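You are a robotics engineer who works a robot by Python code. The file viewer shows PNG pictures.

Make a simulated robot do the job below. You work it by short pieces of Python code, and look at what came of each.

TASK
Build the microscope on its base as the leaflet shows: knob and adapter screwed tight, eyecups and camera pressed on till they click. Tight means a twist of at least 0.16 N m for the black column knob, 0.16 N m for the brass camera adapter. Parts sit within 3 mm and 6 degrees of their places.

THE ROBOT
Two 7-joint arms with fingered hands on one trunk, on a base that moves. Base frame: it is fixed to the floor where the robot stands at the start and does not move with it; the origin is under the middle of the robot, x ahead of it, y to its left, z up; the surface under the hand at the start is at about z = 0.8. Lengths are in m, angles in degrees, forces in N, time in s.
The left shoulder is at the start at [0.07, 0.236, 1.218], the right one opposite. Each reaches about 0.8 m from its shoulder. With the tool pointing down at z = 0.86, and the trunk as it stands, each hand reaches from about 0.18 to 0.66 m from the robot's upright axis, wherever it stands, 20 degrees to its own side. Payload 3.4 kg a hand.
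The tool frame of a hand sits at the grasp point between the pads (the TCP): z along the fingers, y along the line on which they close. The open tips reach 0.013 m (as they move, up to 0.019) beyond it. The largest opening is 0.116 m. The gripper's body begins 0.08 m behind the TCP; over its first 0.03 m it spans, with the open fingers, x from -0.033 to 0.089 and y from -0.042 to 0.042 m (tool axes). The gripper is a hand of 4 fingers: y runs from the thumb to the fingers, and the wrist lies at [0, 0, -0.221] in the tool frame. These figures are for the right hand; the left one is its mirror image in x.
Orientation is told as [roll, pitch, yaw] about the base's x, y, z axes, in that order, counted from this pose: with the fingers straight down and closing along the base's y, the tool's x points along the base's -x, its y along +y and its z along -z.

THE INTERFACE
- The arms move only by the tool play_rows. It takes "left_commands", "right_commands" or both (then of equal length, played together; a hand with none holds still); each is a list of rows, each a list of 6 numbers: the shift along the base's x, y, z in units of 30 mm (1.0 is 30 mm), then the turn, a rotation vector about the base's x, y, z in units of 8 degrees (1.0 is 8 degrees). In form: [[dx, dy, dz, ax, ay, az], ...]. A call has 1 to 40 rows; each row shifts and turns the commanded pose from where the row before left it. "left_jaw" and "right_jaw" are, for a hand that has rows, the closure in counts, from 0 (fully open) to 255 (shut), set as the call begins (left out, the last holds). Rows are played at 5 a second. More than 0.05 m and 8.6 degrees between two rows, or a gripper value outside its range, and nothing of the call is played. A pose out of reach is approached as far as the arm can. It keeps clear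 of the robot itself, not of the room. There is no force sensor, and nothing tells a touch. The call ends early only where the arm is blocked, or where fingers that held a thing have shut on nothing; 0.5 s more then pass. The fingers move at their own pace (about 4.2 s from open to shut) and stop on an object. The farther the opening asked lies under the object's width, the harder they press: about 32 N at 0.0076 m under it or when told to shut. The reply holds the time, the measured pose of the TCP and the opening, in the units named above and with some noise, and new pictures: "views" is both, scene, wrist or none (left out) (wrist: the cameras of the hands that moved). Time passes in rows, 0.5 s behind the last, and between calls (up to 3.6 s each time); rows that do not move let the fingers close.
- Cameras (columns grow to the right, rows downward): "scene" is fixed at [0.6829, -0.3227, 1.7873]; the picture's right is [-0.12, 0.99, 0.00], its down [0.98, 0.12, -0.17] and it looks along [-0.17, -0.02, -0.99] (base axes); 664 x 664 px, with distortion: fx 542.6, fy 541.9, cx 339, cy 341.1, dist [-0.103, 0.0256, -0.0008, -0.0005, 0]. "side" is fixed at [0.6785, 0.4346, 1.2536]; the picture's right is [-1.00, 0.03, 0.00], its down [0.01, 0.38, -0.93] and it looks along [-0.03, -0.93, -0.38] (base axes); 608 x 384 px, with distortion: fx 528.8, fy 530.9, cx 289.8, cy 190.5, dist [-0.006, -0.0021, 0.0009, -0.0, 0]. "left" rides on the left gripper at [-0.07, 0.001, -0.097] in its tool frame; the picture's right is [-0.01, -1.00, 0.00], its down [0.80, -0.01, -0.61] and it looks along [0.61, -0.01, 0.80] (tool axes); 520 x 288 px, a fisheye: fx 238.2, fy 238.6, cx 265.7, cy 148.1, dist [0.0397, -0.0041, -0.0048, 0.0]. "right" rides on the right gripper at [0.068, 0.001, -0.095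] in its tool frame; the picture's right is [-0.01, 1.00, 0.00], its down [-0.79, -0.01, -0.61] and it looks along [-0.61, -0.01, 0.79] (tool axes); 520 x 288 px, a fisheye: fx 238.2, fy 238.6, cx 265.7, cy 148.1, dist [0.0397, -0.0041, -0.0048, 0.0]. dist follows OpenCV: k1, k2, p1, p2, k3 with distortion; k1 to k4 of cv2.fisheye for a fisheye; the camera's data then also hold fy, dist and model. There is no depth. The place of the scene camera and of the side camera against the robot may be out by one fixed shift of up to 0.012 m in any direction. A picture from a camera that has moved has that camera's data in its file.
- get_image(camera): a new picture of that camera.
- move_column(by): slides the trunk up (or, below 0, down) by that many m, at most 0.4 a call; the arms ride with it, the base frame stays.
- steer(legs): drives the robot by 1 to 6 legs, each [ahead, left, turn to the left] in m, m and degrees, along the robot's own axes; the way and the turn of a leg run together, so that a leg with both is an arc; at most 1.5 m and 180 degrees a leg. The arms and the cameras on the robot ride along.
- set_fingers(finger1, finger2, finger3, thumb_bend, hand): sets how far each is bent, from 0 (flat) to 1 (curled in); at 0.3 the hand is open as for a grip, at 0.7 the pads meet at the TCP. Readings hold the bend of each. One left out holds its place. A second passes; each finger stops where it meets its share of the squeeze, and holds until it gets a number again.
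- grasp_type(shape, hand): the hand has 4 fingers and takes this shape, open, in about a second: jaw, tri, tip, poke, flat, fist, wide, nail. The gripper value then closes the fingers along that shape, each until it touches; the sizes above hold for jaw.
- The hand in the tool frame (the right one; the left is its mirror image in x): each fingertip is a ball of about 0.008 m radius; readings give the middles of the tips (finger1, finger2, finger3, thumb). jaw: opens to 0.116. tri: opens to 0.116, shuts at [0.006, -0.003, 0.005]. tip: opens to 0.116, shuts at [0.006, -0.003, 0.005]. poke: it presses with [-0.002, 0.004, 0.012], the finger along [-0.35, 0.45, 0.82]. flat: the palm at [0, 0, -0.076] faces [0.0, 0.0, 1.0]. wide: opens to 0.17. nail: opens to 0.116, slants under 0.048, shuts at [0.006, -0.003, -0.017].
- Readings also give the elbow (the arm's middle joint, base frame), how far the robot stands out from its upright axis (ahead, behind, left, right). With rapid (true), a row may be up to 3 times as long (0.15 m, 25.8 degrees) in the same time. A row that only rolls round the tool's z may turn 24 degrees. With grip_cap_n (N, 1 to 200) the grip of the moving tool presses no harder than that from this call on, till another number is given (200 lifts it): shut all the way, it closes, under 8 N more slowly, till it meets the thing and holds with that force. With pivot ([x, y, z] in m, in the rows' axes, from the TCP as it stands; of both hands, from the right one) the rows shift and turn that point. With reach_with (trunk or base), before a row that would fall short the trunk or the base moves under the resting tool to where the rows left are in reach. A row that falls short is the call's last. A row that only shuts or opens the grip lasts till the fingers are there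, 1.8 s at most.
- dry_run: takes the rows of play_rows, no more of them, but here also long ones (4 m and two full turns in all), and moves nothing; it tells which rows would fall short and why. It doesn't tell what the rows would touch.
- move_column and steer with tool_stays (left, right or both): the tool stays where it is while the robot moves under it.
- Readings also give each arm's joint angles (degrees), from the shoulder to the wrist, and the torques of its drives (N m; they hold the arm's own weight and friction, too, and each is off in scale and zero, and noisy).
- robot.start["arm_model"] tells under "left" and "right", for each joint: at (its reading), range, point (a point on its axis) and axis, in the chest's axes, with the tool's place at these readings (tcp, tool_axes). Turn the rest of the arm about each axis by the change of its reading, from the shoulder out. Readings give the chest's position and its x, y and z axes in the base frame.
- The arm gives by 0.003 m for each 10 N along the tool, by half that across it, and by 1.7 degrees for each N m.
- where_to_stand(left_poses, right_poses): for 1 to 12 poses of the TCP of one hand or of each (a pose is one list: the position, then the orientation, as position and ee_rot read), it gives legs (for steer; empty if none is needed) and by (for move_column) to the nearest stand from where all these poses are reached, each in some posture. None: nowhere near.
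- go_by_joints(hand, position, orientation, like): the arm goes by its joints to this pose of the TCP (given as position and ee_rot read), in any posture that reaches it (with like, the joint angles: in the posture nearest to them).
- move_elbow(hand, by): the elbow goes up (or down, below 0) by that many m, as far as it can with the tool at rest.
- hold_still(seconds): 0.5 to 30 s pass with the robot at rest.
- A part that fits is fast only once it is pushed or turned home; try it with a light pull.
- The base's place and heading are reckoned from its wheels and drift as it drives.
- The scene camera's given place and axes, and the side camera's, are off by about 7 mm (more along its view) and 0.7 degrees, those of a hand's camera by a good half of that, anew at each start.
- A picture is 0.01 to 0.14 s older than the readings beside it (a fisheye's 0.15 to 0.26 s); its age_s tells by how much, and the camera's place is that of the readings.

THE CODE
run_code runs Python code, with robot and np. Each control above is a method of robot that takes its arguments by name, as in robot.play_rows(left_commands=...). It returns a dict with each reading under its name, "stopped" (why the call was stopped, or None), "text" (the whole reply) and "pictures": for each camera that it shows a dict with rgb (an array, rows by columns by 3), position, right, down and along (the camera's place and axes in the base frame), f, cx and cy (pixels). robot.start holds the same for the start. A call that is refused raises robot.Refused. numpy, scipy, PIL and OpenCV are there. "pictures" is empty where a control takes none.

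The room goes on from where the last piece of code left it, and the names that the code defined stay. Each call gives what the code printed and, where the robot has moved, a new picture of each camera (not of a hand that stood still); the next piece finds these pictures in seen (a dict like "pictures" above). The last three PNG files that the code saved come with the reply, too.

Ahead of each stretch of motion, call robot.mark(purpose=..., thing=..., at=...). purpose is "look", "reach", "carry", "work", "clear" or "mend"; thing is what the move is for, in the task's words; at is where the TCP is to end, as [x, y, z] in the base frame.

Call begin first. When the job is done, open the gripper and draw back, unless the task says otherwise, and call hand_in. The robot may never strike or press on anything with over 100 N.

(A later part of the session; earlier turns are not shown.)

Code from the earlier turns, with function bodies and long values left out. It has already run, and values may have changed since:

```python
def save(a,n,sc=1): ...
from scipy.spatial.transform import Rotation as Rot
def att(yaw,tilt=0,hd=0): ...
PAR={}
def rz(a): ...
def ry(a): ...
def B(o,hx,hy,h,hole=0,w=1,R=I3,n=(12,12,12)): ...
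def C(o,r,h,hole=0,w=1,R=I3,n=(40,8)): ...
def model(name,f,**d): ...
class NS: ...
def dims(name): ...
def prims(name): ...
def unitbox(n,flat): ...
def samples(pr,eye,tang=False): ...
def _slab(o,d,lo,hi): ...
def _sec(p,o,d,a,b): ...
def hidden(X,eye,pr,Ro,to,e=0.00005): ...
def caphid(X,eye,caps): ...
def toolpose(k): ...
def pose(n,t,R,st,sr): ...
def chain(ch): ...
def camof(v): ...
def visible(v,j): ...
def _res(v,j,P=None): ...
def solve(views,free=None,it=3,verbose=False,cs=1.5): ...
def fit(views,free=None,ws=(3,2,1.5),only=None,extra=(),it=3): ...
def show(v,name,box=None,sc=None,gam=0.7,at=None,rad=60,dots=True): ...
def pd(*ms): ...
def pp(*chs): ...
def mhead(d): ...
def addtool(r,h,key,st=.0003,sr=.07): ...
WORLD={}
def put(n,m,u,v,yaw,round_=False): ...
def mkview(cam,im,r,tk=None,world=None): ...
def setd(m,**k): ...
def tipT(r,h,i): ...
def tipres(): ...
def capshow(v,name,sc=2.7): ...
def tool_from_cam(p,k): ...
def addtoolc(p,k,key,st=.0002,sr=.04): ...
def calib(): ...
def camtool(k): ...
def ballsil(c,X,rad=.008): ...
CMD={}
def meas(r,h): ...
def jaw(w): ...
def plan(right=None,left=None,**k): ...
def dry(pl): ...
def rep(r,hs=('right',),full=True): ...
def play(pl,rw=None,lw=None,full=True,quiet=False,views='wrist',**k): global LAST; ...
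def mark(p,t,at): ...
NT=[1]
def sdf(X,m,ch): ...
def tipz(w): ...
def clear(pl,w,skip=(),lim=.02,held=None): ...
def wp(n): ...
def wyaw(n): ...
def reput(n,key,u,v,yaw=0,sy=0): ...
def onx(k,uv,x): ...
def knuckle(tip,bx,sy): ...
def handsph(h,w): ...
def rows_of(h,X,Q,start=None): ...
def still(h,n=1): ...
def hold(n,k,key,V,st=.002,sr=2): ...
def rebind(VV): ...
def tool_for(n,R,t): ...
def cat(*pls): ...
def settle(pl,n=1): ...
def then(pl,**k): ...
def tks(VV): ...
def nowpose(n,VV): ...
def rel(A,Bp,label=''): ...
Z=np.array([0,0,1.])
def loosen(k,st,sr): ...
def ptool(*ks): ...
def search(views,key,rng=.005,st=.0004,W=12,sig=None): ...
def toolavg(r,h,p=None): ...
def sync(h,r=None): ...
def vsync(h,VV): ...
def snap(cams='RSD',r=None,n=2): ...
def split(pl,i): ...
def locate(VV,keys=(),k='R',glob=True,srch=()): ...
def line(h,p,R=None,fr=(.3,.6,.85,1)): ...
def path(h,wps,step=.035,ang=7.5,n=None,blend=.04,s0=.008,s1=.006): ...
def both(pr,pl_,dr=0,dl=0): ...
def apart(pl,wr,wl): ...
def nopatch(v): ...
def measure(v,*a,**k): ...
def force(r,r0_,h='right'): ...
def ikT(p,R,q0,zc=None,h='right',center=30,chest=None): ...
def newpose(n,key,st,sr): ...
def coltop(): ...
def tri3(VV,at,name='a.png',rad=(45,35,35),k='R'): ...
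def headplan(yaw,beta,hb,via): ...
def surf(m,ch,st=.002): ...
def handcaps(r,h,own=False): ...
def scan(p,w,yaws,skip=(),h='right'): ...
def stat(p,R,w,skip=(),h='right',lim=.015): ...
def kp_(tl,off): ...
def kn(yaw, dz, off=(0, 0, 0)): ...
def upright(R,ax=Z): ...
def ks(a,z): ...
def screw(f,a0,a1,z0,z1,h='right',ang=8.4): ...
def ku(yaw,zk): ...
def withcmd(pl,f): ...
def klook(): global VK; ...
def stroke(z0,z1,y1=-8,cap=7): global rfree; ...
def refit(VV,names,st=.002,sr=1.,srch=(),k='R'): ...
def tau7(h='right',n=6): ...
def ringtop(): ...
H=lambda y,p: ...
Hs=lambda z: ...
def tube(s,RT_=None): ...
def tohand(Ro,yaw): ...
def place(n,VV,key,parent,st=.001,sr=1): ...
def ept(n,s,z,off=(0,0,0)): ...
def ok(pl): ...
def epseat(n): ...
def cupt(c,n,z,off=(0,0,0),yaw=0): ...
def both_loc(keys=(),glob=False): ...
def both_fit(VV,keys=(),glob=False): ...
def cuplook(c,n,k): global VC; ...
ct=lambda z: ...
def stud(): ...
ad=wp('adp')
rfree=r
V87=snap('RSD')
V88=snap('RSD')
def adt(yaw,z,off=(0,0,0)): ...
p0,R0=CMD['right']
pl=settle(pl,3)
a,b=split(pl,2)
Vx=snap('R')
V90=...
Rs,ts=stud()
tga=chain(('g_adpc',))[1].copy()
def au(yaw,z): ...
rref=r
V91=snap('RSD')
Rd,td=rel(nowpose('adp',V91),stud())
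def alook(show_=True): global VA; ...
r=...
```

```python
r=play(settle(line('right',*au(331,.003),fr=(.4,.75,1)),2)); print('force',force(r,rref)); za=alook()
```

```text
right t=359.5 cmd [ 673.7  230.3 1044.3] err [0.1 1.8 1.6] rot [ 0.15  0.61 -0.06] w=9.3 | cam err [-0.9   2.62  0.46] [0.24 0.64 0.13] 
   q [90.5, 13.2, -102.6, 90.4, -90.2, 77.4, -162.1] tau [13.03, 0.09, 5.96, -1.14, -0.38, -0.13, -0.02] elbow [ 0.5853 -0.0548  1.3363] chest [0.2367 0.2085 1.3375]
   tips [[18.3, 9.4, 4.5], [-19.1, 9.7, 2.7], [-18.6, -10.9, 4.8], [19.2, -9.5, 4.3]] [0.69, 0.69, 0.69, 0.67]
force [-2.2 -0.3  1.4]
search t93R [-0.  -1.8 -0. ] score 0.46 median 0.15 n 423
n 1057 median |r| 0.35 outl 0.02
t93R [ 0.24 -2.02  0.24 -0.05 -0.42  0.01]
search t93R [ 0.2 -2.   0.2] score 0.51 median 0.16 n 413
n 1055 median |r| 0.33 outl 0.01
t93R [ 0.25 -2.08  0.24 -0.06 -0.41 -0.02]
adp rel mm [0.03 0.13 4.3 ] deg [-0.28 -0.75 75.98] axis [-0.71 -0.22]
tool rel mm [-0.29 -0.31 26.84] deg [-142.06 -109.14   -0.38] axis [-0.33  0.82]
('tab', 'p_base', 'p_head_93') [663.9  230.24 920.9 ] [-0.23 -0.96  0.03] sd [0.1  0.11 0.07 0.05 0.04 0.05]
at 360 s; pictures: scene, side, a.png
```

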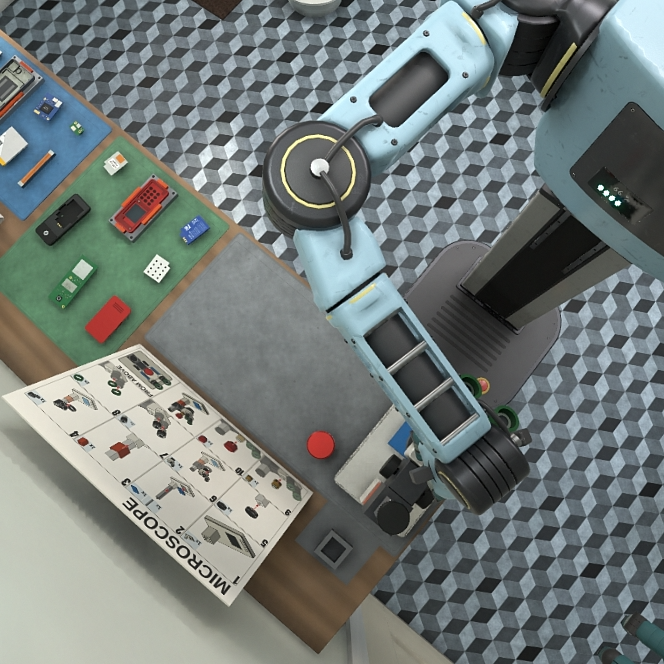

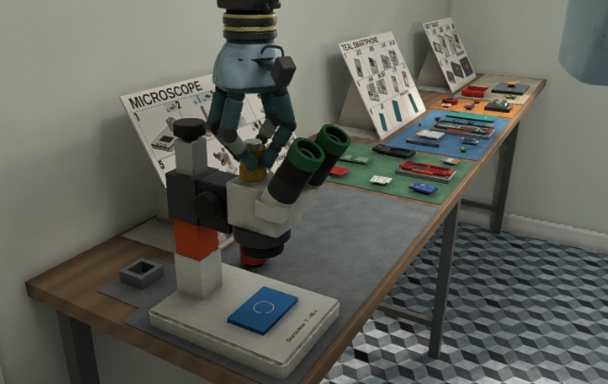

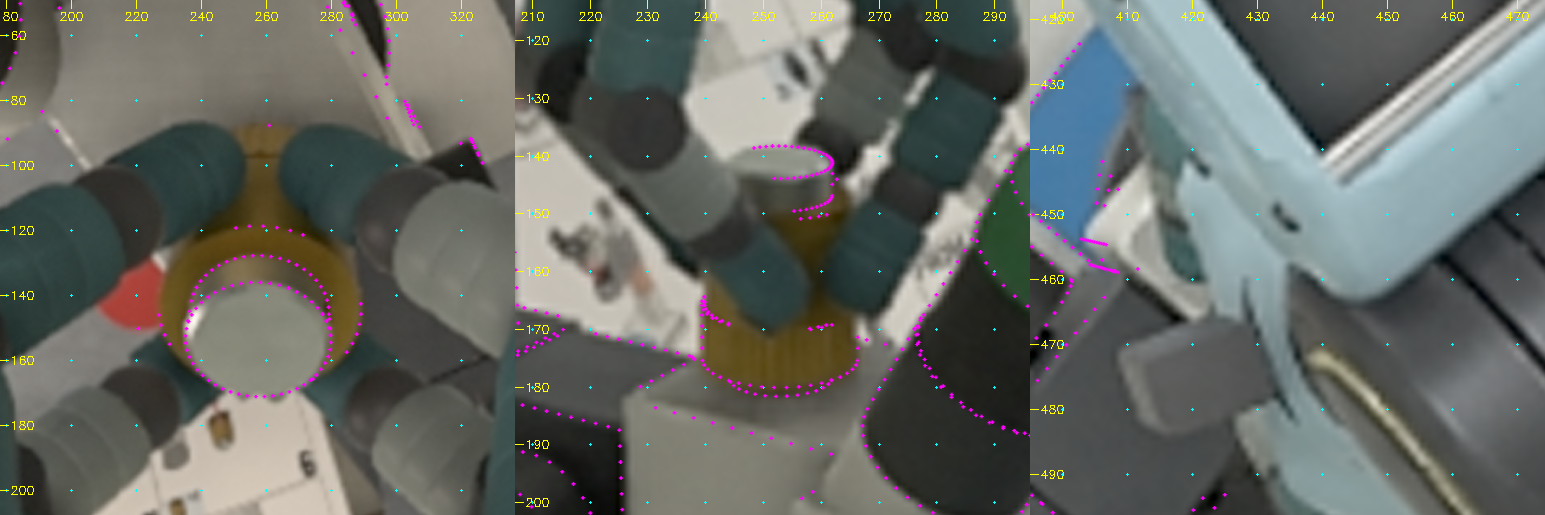

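```python
mark('work','brass camera adapter',au(180,0)[0])
CMD['right']=(CMD['right'][0]+[.0007,0,0],CMD['right'][1])
pl=cat(line('right',*au(331,.002),fr=(1,)),screw(au,331,170,.002,.0014,ang=21))
r=play(settle(pl,1)); print('force',force(r,rref)); za=alook()
```

```text
right t=362.0 cmd [ 673.1  231.2 1042.7] err [1.4 0.1 2.8] rot [-0.2  -0.43  0.44] w=9.1 | cam err [0.97 1.36 2.48] [-0.22 -0.38  0.56] 
   q [91.0, 13.0, -103.2, 91.3, -91.0, 77.1, -0.4] tau [10.69, 0.2, 4.78, 0.05, 0.28, 0.1, 0.05] elbow [ 0.5836 -0.0528  1.3354] chest [0.2367 0.2088 1.3373]
   tips [[18.3, 9.4, 4.5], [-19.1, 9.7, 2.7], [-19.0, -10.5, 3.6], [19.2, -9.5, 4.3]] [0.69, 0.69, 0.69, 0.67]
force [0.9 0.2 4.4]
search t94R [-0.9 -0.3 -0.6] score 0.34 median 0.18 n 258
n 865 median |r| 0.38 outl 0.01
t94R [-0.81 -0.22 -1.02 -0.24 -0.06  0.53]
search t94R [-0.8 -0.2 -1. ] score 0.39 median 0.17 n 254
n 861 median |r| 0.33 outl 0.01
t94R [-0.84 -0.25 -1.17 -0.25 -0.07  0.59]
adp rel mm [0.09 0.42 3.37] deg [ -0.48   0.42 -83.78] axis [0.58 0.07]
tool rel mm [-0.57 -0.18 26.55] deg [-142.34 -109.35   -1.51] axis [0.46 0.98]
('tab', 'p_base', 'p_head_94') [663.79 230.17 920.7 ] [-0.26 -1.05 -0.13] sd [0.11 0.14 0.08 0.05 0.04 0.06]
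at 362 s; pictures: scene, right, side, a.png
```

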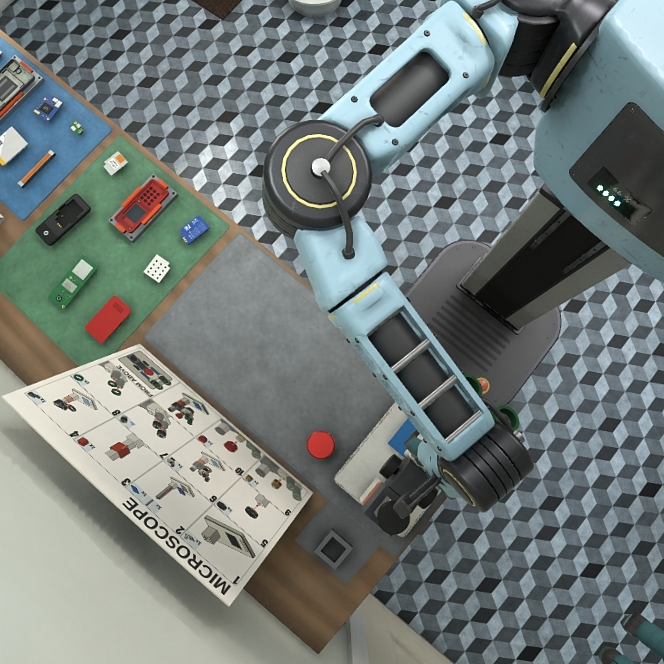

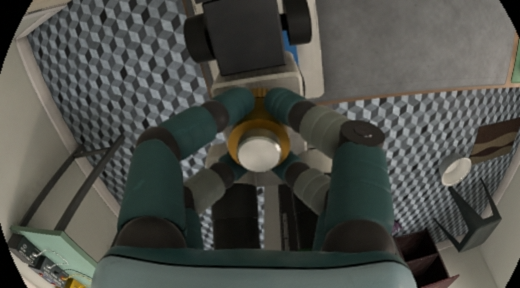

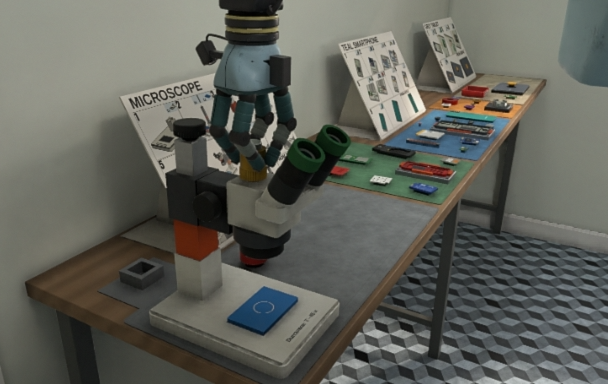

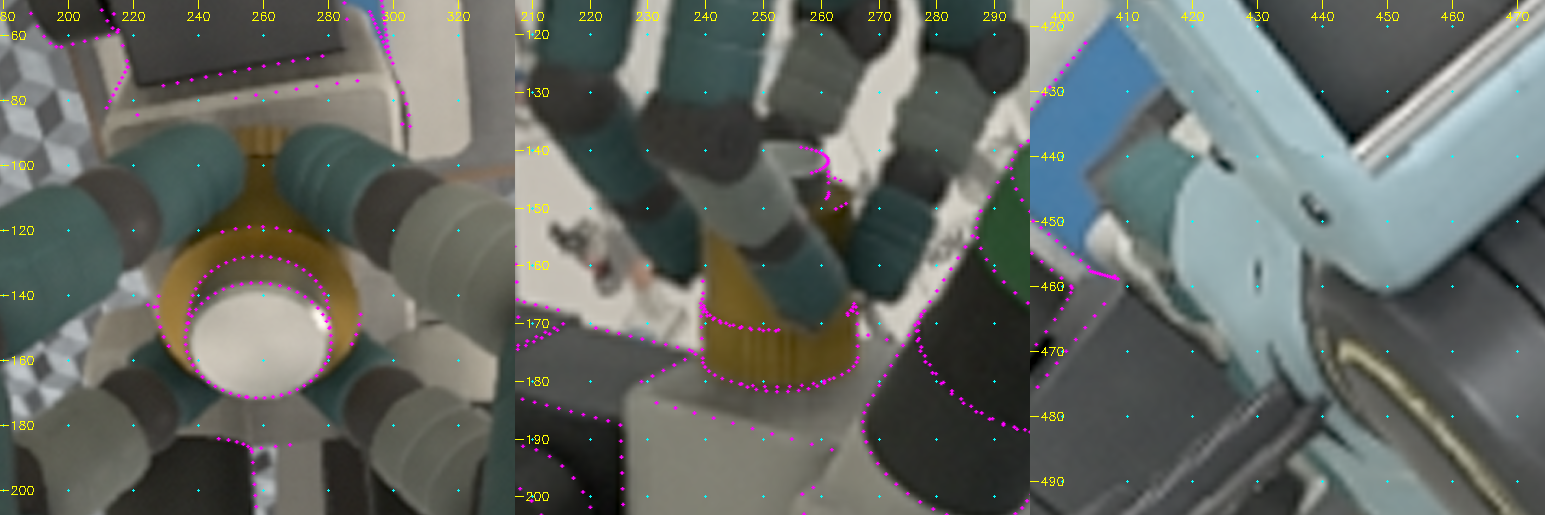

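```python
pl=settle(screw(au,170,5,.0014,.0012,ang=23.9),1)
if ok(pl): r=play(pl); print('force',force(r,rref)); za=alook()
```

```text
right t=364.0 cmd [ 674.   230.5 1042.5] err [0.9 1.  2.6] rot [0.11 0.4  0.24] w=9.1 | cam err [-0.33  1.59  1.85] [0.06 0.33 0.34] 
   q [91.2, 13.0, -103.3, 90.6, -89.8, 76.9, 164.0] tau [12.04, 0.65, 5.03, -0.81, -0.23, -0.23, 0.04] elbow [ 0.5832 -0.0556  1.334 ] chest [0.2367 0.207  1.3363]
   tips [[18.6, 9.3, 2.9], [-19.1, 9.7, 2.7], [-19.0, -10.5, 3.6], [19.2, -9.5, 4.3]] [0.69, 0.69, 0.69, 0.67]
force [-1.7 -0.7  4.3]
search t95R [-0.9  0.6 -0.3] score 0.24 median 0.15 n 266
n 848 median |r| 0.39 outl 0.03
t95R [-0.62  0.2  -0.65 -0.11 -0.36  0.33]
search t95R [-0.6 -0.1 -0.6] score 0.26 median 0.16 n 304
n 880 median |r| 0.33 outl 0.03
t95R [-0.59 -0.25 -0.97 -0.06 -0.5   0.57]
adp rel mm [-0.12  1.29  3.11] deg [ -0.39  -0.52 110.95] axis [-0.53 -0.18]
tool rel mm [-0.45 -0.36 26.38] deg [-142.53 -109.5    -0.44] axis [0.06 0.38]
('tab', 'p_base', 'p_head_95') [663.88 229.96 920.73] [-0.32 -1.   -0.11] sd [0.11 0.15 0.07 0.05 0.04 0.05]
at 364 s; pictures: scene, right, side, a.png
```

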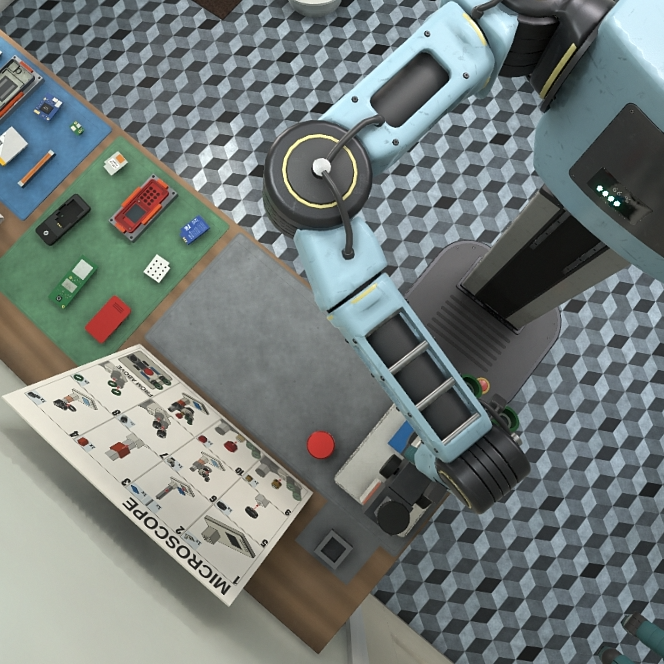

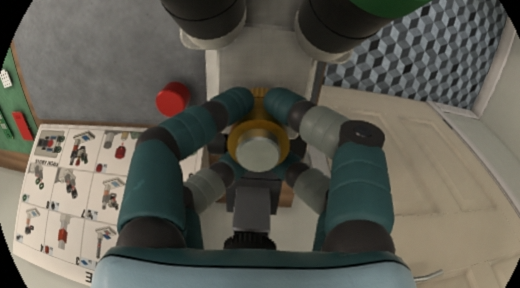

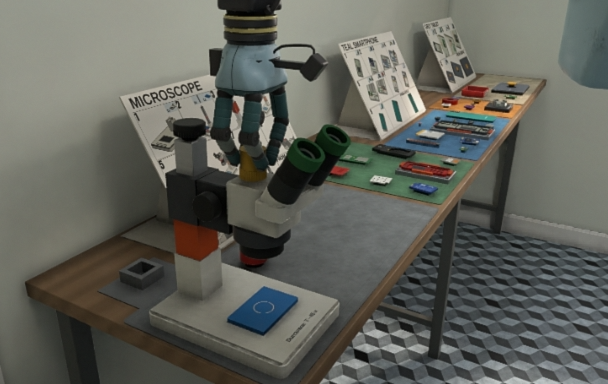

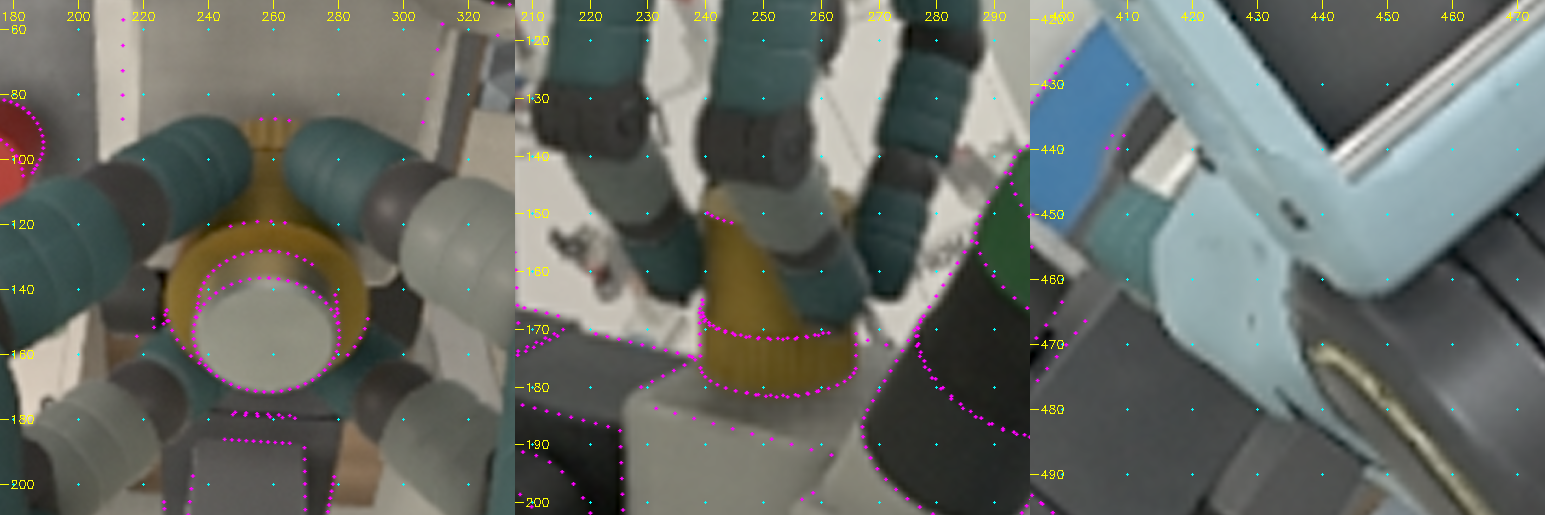

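```python
d=dims('head'); pose('p_adp_on',[d.sx,0,d.z2+.0028],np.eye(3),.0002,.3); WORLD['adp']=('adp',WORLD['head'][1]+('p_adp_on',))
def alook():
    global VA
    VA=snap('RSD'); loosen(VA['R']['tk']['R'],.0015,.4); d=dims('head')
    key='p_adp_%d'%NT[0]; z=chain(WORLD['adp'][1][-1:])[1][2]; pose(key,[d.sx,0,z],np.eye(3),.0001,.1); PAR[key]['s'][2]=.002; WORLD['adp']=('adp',WORLD['head'][1]+(key,)); rebind(VA)
    ks_=refit(VA,['head'],.0005,1.5); search([VA['D']],key,np.array([0,0,.003]),.0002); locate(VA,ks_+[key],glob=False)
    o=rel(nowpose('adp',VA),stud(),'adp'); rel(toolpose(VA['R']['tk']['R']),nowpose('adp',VA),'tool'); pp(WORLD['head'][1]); tri3(VA,stud()[1]+Z*.025,rad=(100,45,40))
    return o[1][2]
tga=np.array([.0003,.0002,.0268])
pl=cat(line('right',*au(5,.0032),fr=(.6,1,1)),screw(au,5,332,.0032,.0036,ang=23.9))
rfree=play(settle(pl,1),rw=.026); za=alook()
```

```text
right t=368.1 cmd [ 673.7  230.5 1045. ] err [ 1.8  2.5 -0.5] rot [0.37 0.38 0.04] w=27.0 | cam err [ 1.02  0.23 -0.25] [0.21 0.44 0.18] 
   q [90.2, 13.4, -102.4, 90.7, -90.7, 77.4, -163.0] tau [12.3, -0.61, 6.37, -0.58, 0.11, 0.11, -0.04] elbow [ 0.5827 -0.0582  1.3328] chest [0.2379 0.2078 1.3385]
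   tips [[19.1, 21.4, 4.1], [-18.7, 21.8, 4.4], [-19.2, -21.4, 3.7], [18.9, -20.5, 4.3]] [0.61, 0.61, 0.61, 0.61]
search t96R [-1.5 -1.8 -0.3] score 0.42 median 0.13 n 504
n 1197 median |r| 0.36 outl 0.03
t96R [-1.53 -1.76 -0.05 -0.   -0.59  0.21]
search p_adp_96 [0.  0.  0.2] score 0.47 median 0.24 n 143
search t96R [-1.5 -1.8 -0.1] score 0.45 median 0.14 n 513
n 1198 median |r| 0.35 outl 0.02
t96R [-1.51 -1.8  -0.14  0.03 -0.59  0.22]
adp rel mm [-0.14  0.01  3.22] deg [-0.   -0.18 -0.  ] axis [-0.18  0.  ]
tool rel mm [ 0.19 -0.88 26.82] deg [ -43.11 -174.7    -0.43] axis [0.   0.28]
('tab', 'p_base', 'p_head_96') [663.91 230.49 920.88] [-0.2  -1.    0.11] sd [0.1  0.11 0.07 0.05 0.04 0.04]
at 368 s; pictures: scene, right, side, a.png
```

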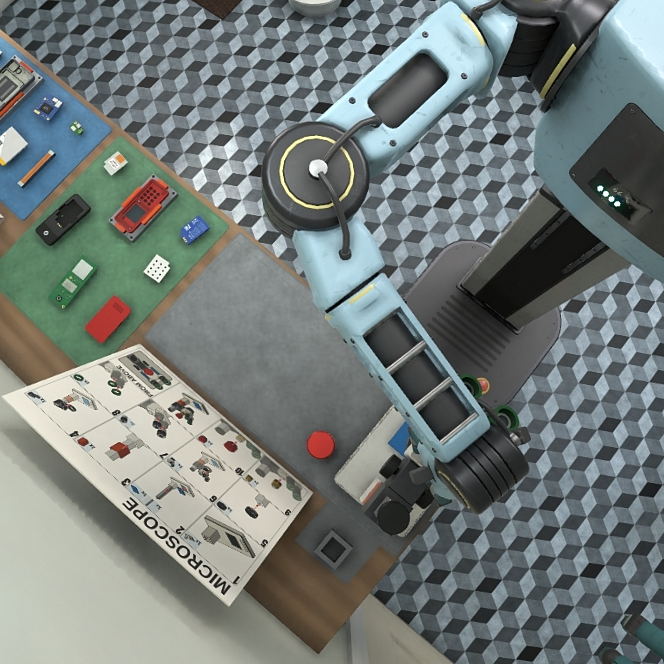

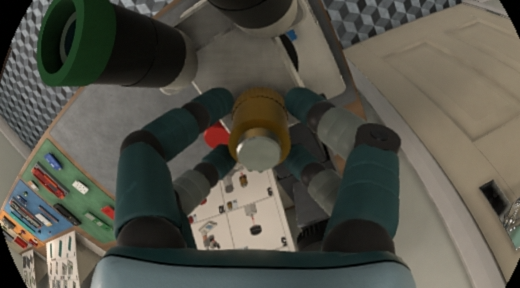

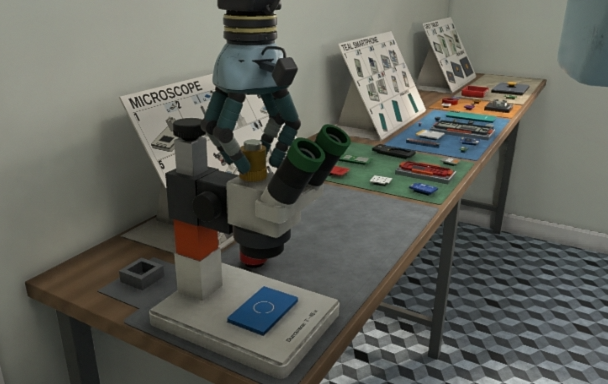

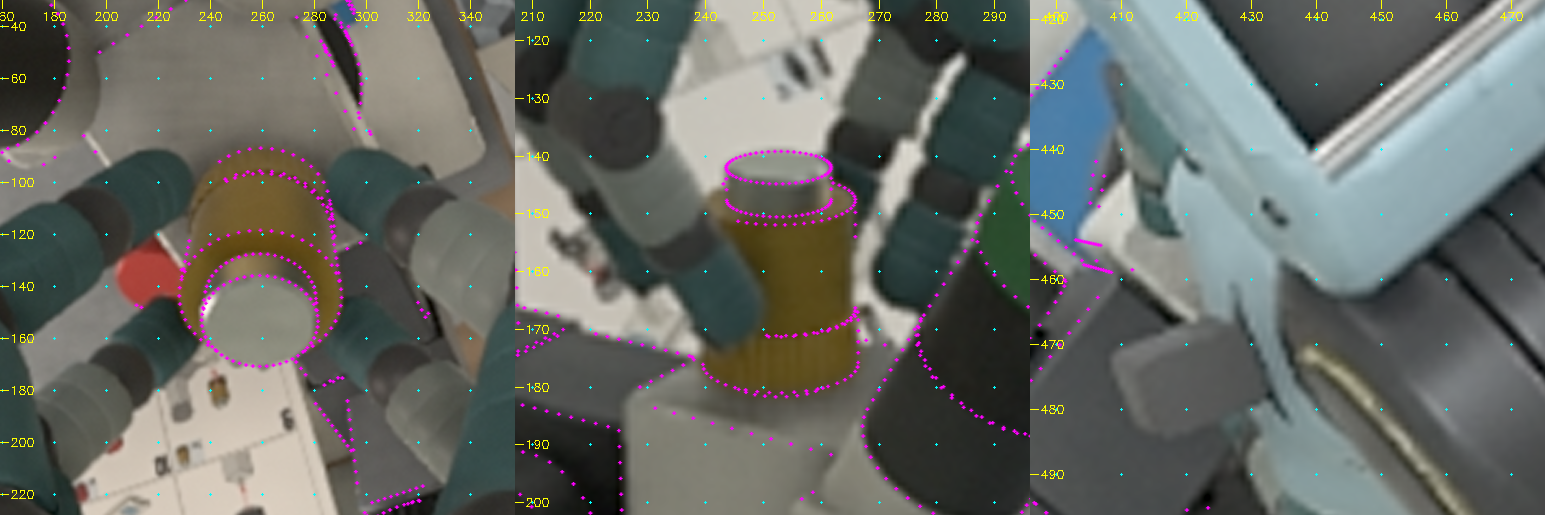

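```python
CMD['right']=(CMD['right'][0]+[.0002,-.0005,0],CMD['right'][1]); PITCH=.00135
def astroke(z0,stops,w=.005,pre=.0012):
    y=332; z=CMD['right'][0][2]-au(0,0)[0][2]; first=True
    for y1 in stops:
        z1=z0-pre-PITCH*(332-y1)/360
        if first: pl=cat(line('right',*au(y,z),fr=(1,)),{'right':(np.array([au(y,z)[0]]),np.array([au(y,z)[1]]))},screw(au,y,y-15,z,z0-pre*.5,ang=7.6),screw(au,y-15,y1,z0-pre*.5,z1,ang=23.9))
        else: pl=screw(au,y,y1,z,z1,ang=23.9)
        r=play(pl,rw=w if first else None,quiet=True); first=False; y,z=y1,z1
        t7=r['right_joint torques'][6]; print(y,'tau7',t7,'force',force(r,rfree),'w',r['right_width'],np.round(np.array(r['right_fingertips'])[:,1]*1000,1),'yawerr',np.round(np.degrees(Rot.from_matrix(meas(r,'right')[1]@CMD['right'][1].T).as_rotvec())[2],2),r['t'])
        if t7>.13: break
    return y,z
ya,zc_=astroke(.0032,[120,5]); za=alook()
```

```text
120 tau7 0.01 force [-1.  -2.4  2. ] w 0.0111 [  9.7  11.5 -11.   -9. ] yawerr -0.35 372.3
5 tau7 0.03 force [-2.2 -1.5  1.9] w 0.0111 [  9.7  10.8 -11.1  -9. ] yawerr -0.16 373.9
search t97R [-0.3 -2.1  0.6] score 0.24 median 0.12 n 321
n 799 median |r| 0.37 outl 0.02
t97R [-0.4  -1.94  0.52 -0.24 -0.04  0.43]
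search p_adp_97 [ 0.  0. -1.] score 0.42 median 0.25 n 42
search t97R [-0.4 -1.9 -0.4] score 0.25 median 0.14 n 316
n 828 median |r| 0.36 outl 0.02
t97R [-0.48 -1.7  -0.51 -0.23 -0.08  0.92]
adp rel mm [-0.07  0.1   2.1 ] deg [-0.07 -0.09  0.  ] axis [-0.09  0.07]
tool rel mm [-0.45 -0.26 25.49] deg [   9.24 -179.47    0.07] axis [-0.29 -0.06]
('tab', 'p_base', 'p_head_97') [663.93 230.41 920.82] [-0.35 -1.   -0.02] sd [0.12 0.16 0.08 0.05 0.04 0.06]
at 374 s; pictures: scene, right, side, a.png
```

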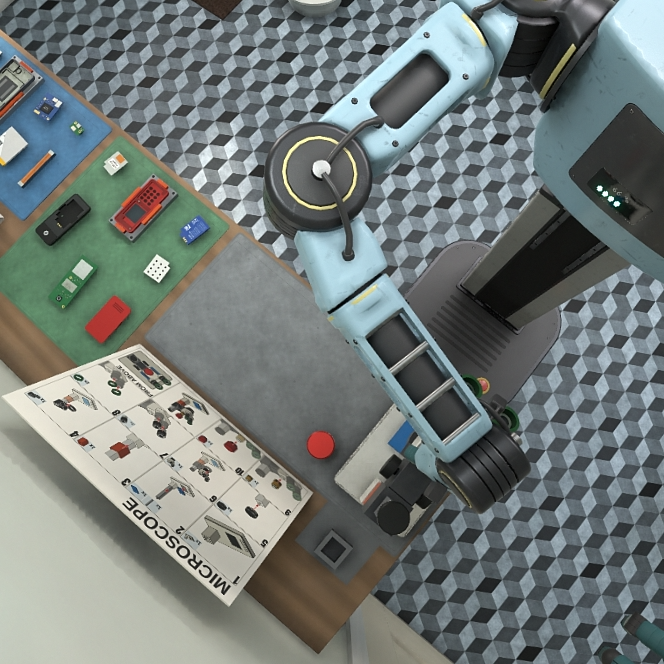

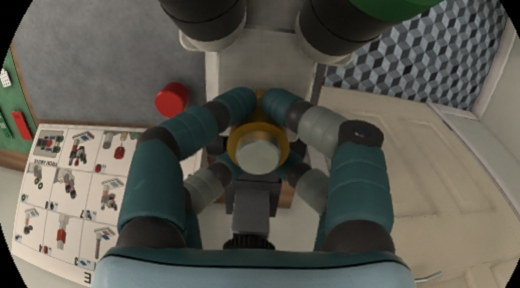

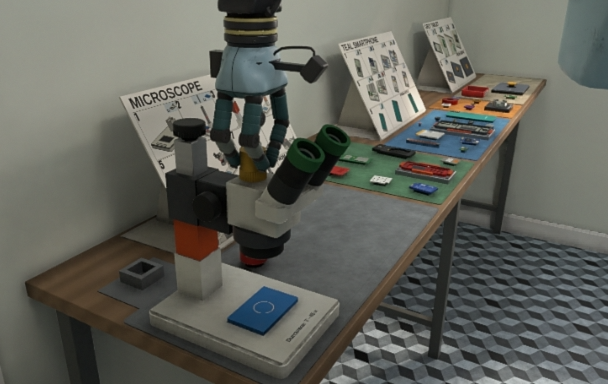

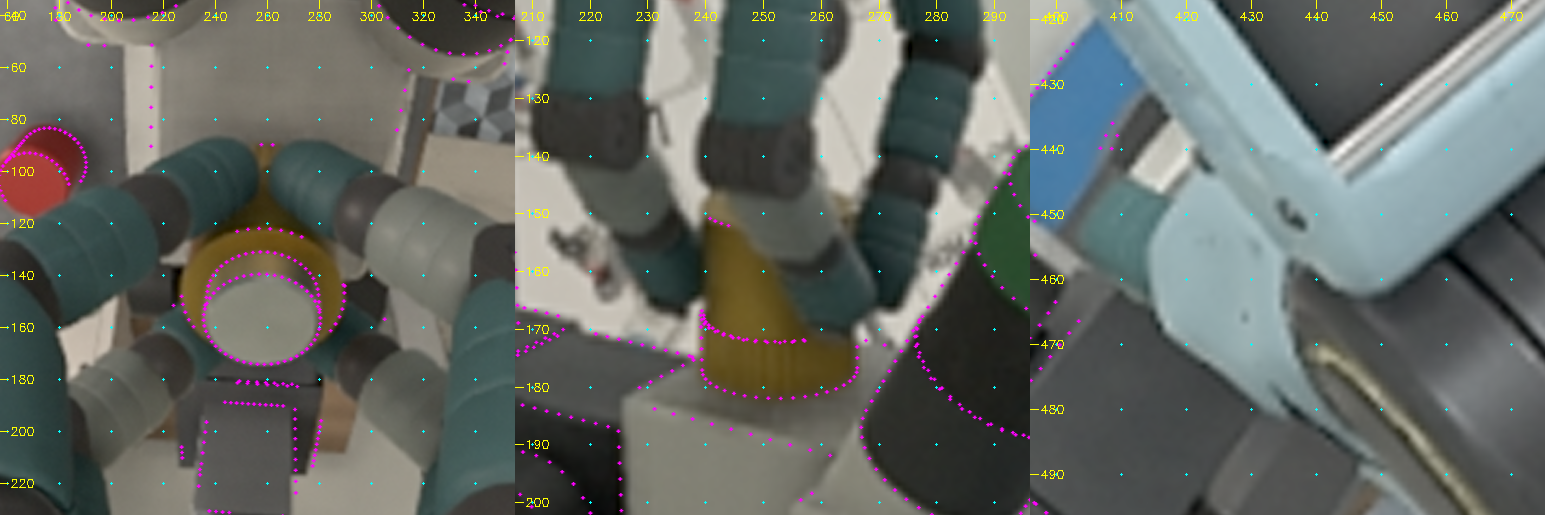

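```python
CMD['right']=(CMD['right'][0]+[.0003,.0005,0],CMD['right'][1]); PITCH=.00122
def windback(z):
    global rfree
    pl=cat(line('right',*au(5,z),fr=(.6,1,1)),screw(au,5,332,z,z+.0006,ang=23.9))
    rfree=play(pl,rw=.026,full=False)
windback(.0021)
ya,zc_=astroke(.0021,[190,95,5]); za=alook()
```

```text
right t=378.7 cmd [ 673.7  230.5 1044.1] err [-0.3  0.1 -0.6] rot [ 0.27 -0.02  0.05] w=25.7 | cam err [ 1.01  1.6  -1.09] [0.07 0.09 0.08] 
190 tau7 0.03 force [ 2.7 -0.9  0.6] w 0.0074 [  8.9  10.5 -11.1  -8.1] yawerr -0.37 382.2
95 tau7 0.02 force [ 0.  -2.5  0.7] w 0.0074 [  8.9  10.5 -11.1  -8.1] yawerr -0.16 383.5
5 tau7 0.05 force [-0.3 -0.2  0.2] w 0.0084 [  8.9  10.5 -11.1  -8. ] yawerr -0.27 384.9
search t98R [-0.6 -1.2 -0.6] score 0.24 median 0.12 n 312
n 768 median |r| 0.36 outl 0.02
t98R [-0.67 -1.58 -0.55  0.09  0.16  0.5 ]
search p_adp_98 [ 0.   0.  -1.4] score 0.39 median 0.24 n 40
search t98R [-0.7 -1.6 -1.8] score 0.26 median 0.14 n 310
n 806 median |r| 0.36 outl 0.03
t98R [-0.72 -1.43 -1.13 -0.04  0.05  0.79]
adp rel mm [0.01 0.05 1.34] deg [-0.03 -0.05  0.  ] axis [-0.05  0.03]
tool rel mm [-0.48 -0.05 25.  ] deg [   9.16 -179.21    0.15] axis [-0.55 -0.13]
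('tab', 'p_base', 'p_head_98') [663.98 230.41 920.87] [-0.32 -1.02 -0.19] sd [0.11 0.16 0.08 0.05 0.04 0.06]
at 385 s; pictures: scene, right, side, a.png
```

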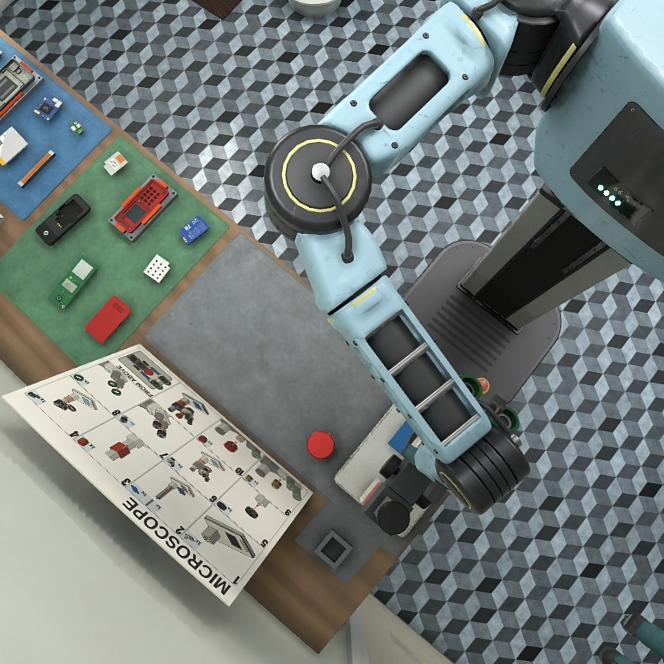

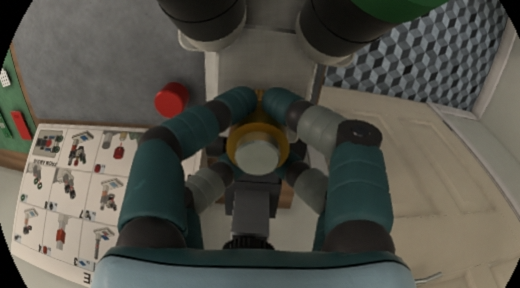

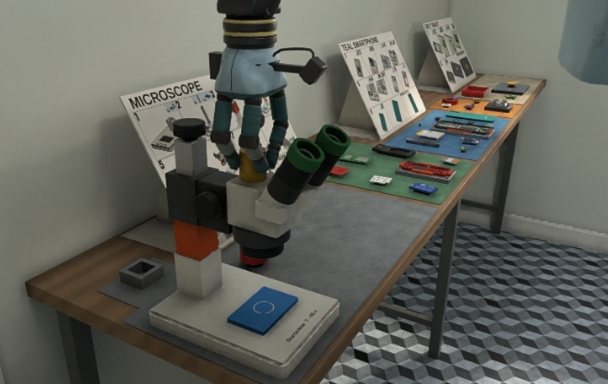

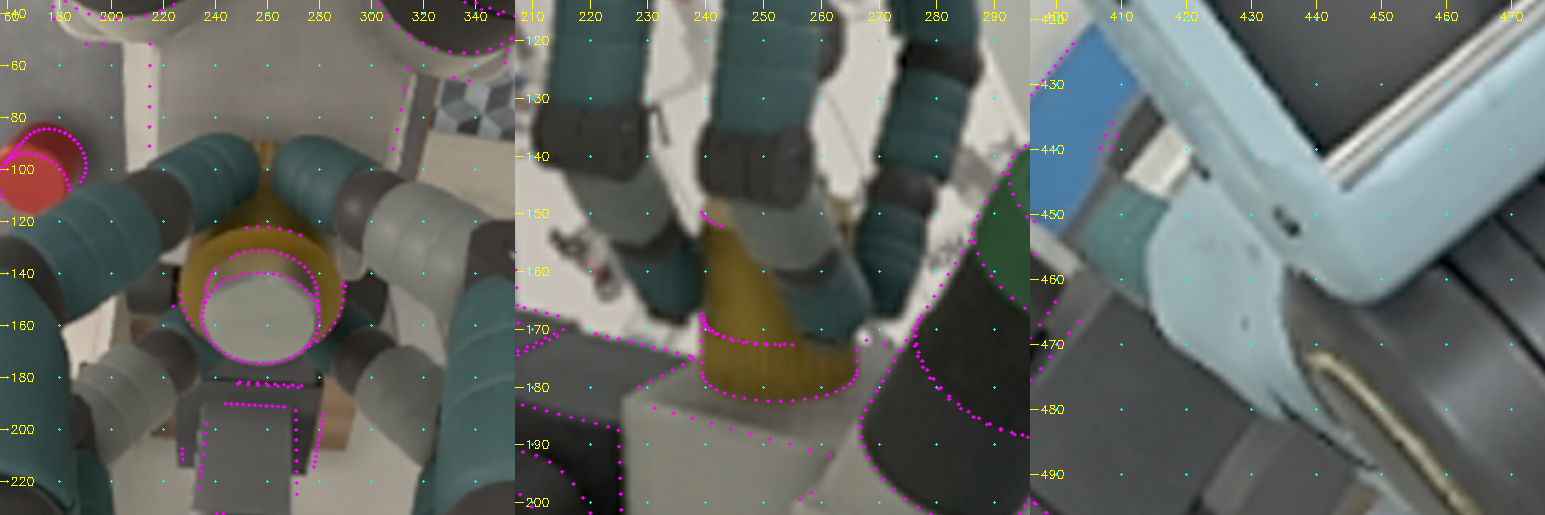

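```python
windback(.0012); za=alook()
save(np.hstack([show(VA['D'],None,at=stud()[1]+Z*.012,rad=22,sc=15,dots=d_)[:655,:655] for d_ in (True,False)]),'b.png')
```

```text
right t=389.7 cmd [ 673.7  230.5 1043.2] err [ 0.5  2.3 -1.6] rot [ 0.33  0.29 -0.16] w=26.5 | cam err [ 0.32  1.02 -0.97] [ 0.25  0.26 -0.11] 
search t99R [-0.9 -0.9 -0.9] score 0.40 median 0.14 n 493
n 1156 median |r| 0.35 outl 0.01
t99R [-1.1  -1.1  -0.66 -0.04 -0.46  0.02]
search p_adp_99 [0. 0. 0.] score 0.50 median 0.26 n 137
search t99R [-1.1 -1.1 -0.7] score 0.48 median 0.14 n 501
n 1160 median |r| 0.34 outl 0.01
t99R [-1.16 -1.14 -0.8  -0.04 -0.45  0.03]
adp rel mm [-0.21 -0.    1.39] deg [-0.02 -0.16  0.  ] axis [-0.16  0.02]
tool rel mm [-0.37  0.06 25.29] deg [ -43.49 -174.64   -0.43] axis [0.04 0.27]
('tab', 'p_base', 'p_head_99') [663.81 230.42 920.88] [-0.26 -0.98 -0.08] sd [0.1  0.11 0.07 0.05 0.04 0.04]
at 390 s; pictures: scene, right, side, a.png, b.png
```

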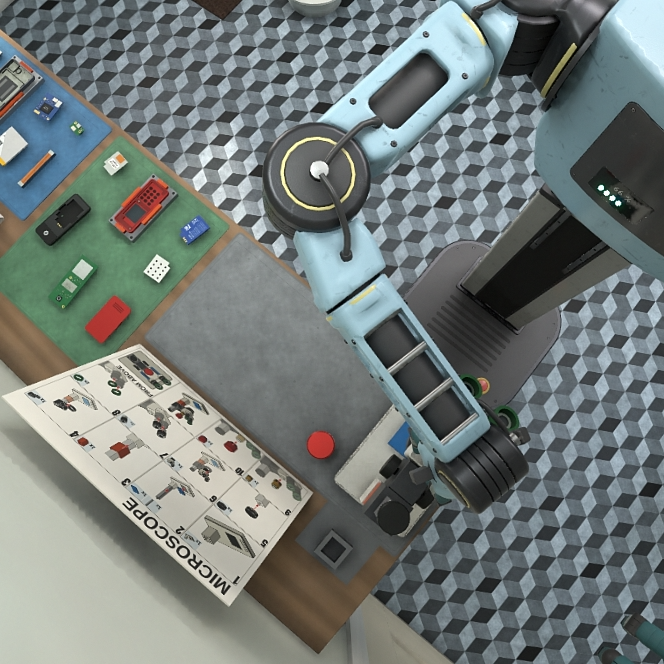

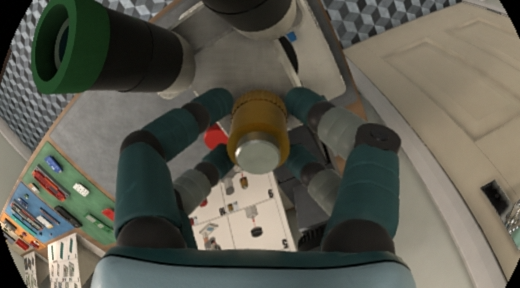

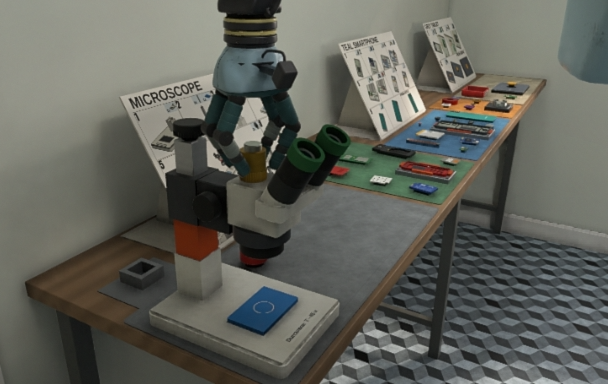

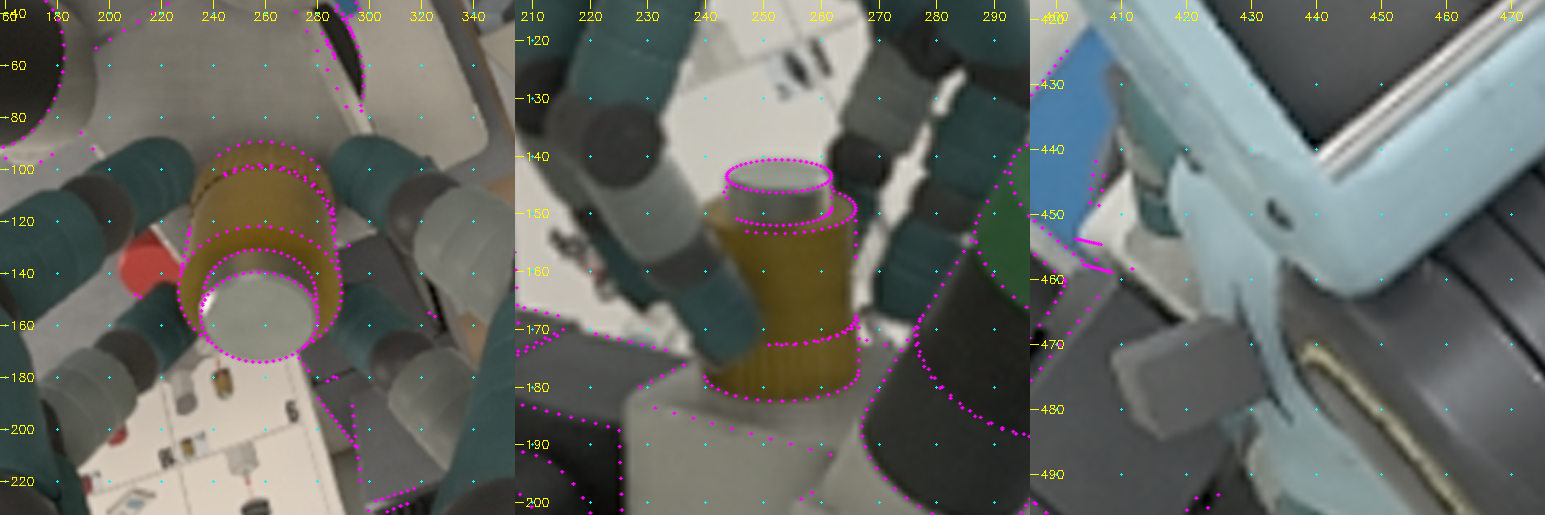

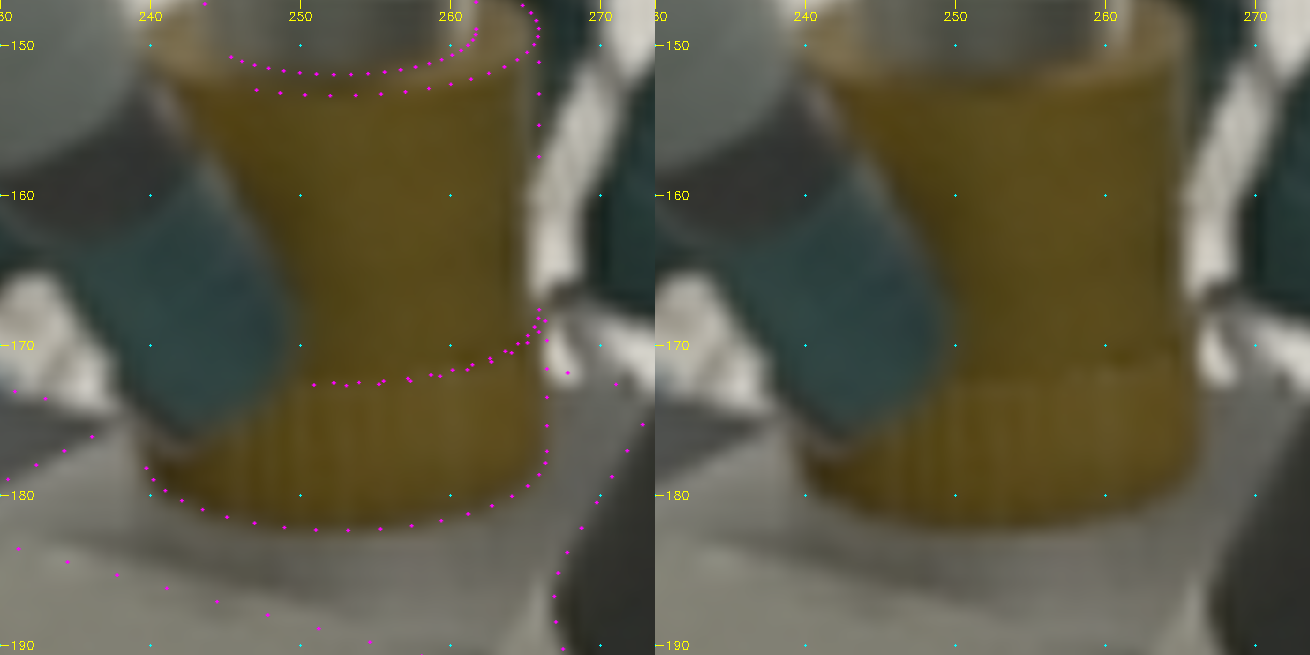

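```python
PITCH=.001
ya,zc_=astroke(.0014,list(range(284,4,-31)),pre=.0045); za=alook()
```

```text
284 tau7 0.0 force [-0.1 -0.8  7.6] w 0.0129 [  9.8   9.9 -11.  -10.2] yawerr -0.16 392.3
253 tau7 0.01 force [ 0.3 -1.6  7.1] w 0.0129 [  9.8   9.9 -11.  -10.2] yawerr -0.06 393.3
222 tau7 0.23 force [-0.4 -2.3  6.4] w 0.0131 [  9.8  10.5  -9.1 -10.6] yawerr 0.23 394.4
search t100R [ 0.3 -0.6 -1.2] score 0.29 median 0.16 n 425
n 870 median |r| 0.68 outl 0.07
t100R [ 0.24 -1.43 -1.28 -0.13 -0.    0.96]
search p_adp_100 [ 0.   0.  -0.2] score 0.38 median 0.14 n 66
search t100R [ 0.2 -1.4 -1.3] score 0.42 median 0.16 n 435
n 914 median |r| 0.61 outl 0.05
t100R [ 0.24 -1.42 -1.31 -0.18 -0.02  0.95]
adp rel mm [-0.08 -0.01  1.63] deg [-0.04 -0.03  0.  ] axis [-0.03  0.04]
tool rel mm [-0.66  0.31 23.28] deg [165.56  69.03  -0.1 ] axis [ 0.18 -0.61]
('tab', 'p_base', 'p_head_100') [663.68 231.03 919.72] [ 0.33 -1.06 -1.97] sd [0.13 0.16 0.1  0.06 0.06 0.08]
at 394 s; pictures: scene, right, side, a.png
```

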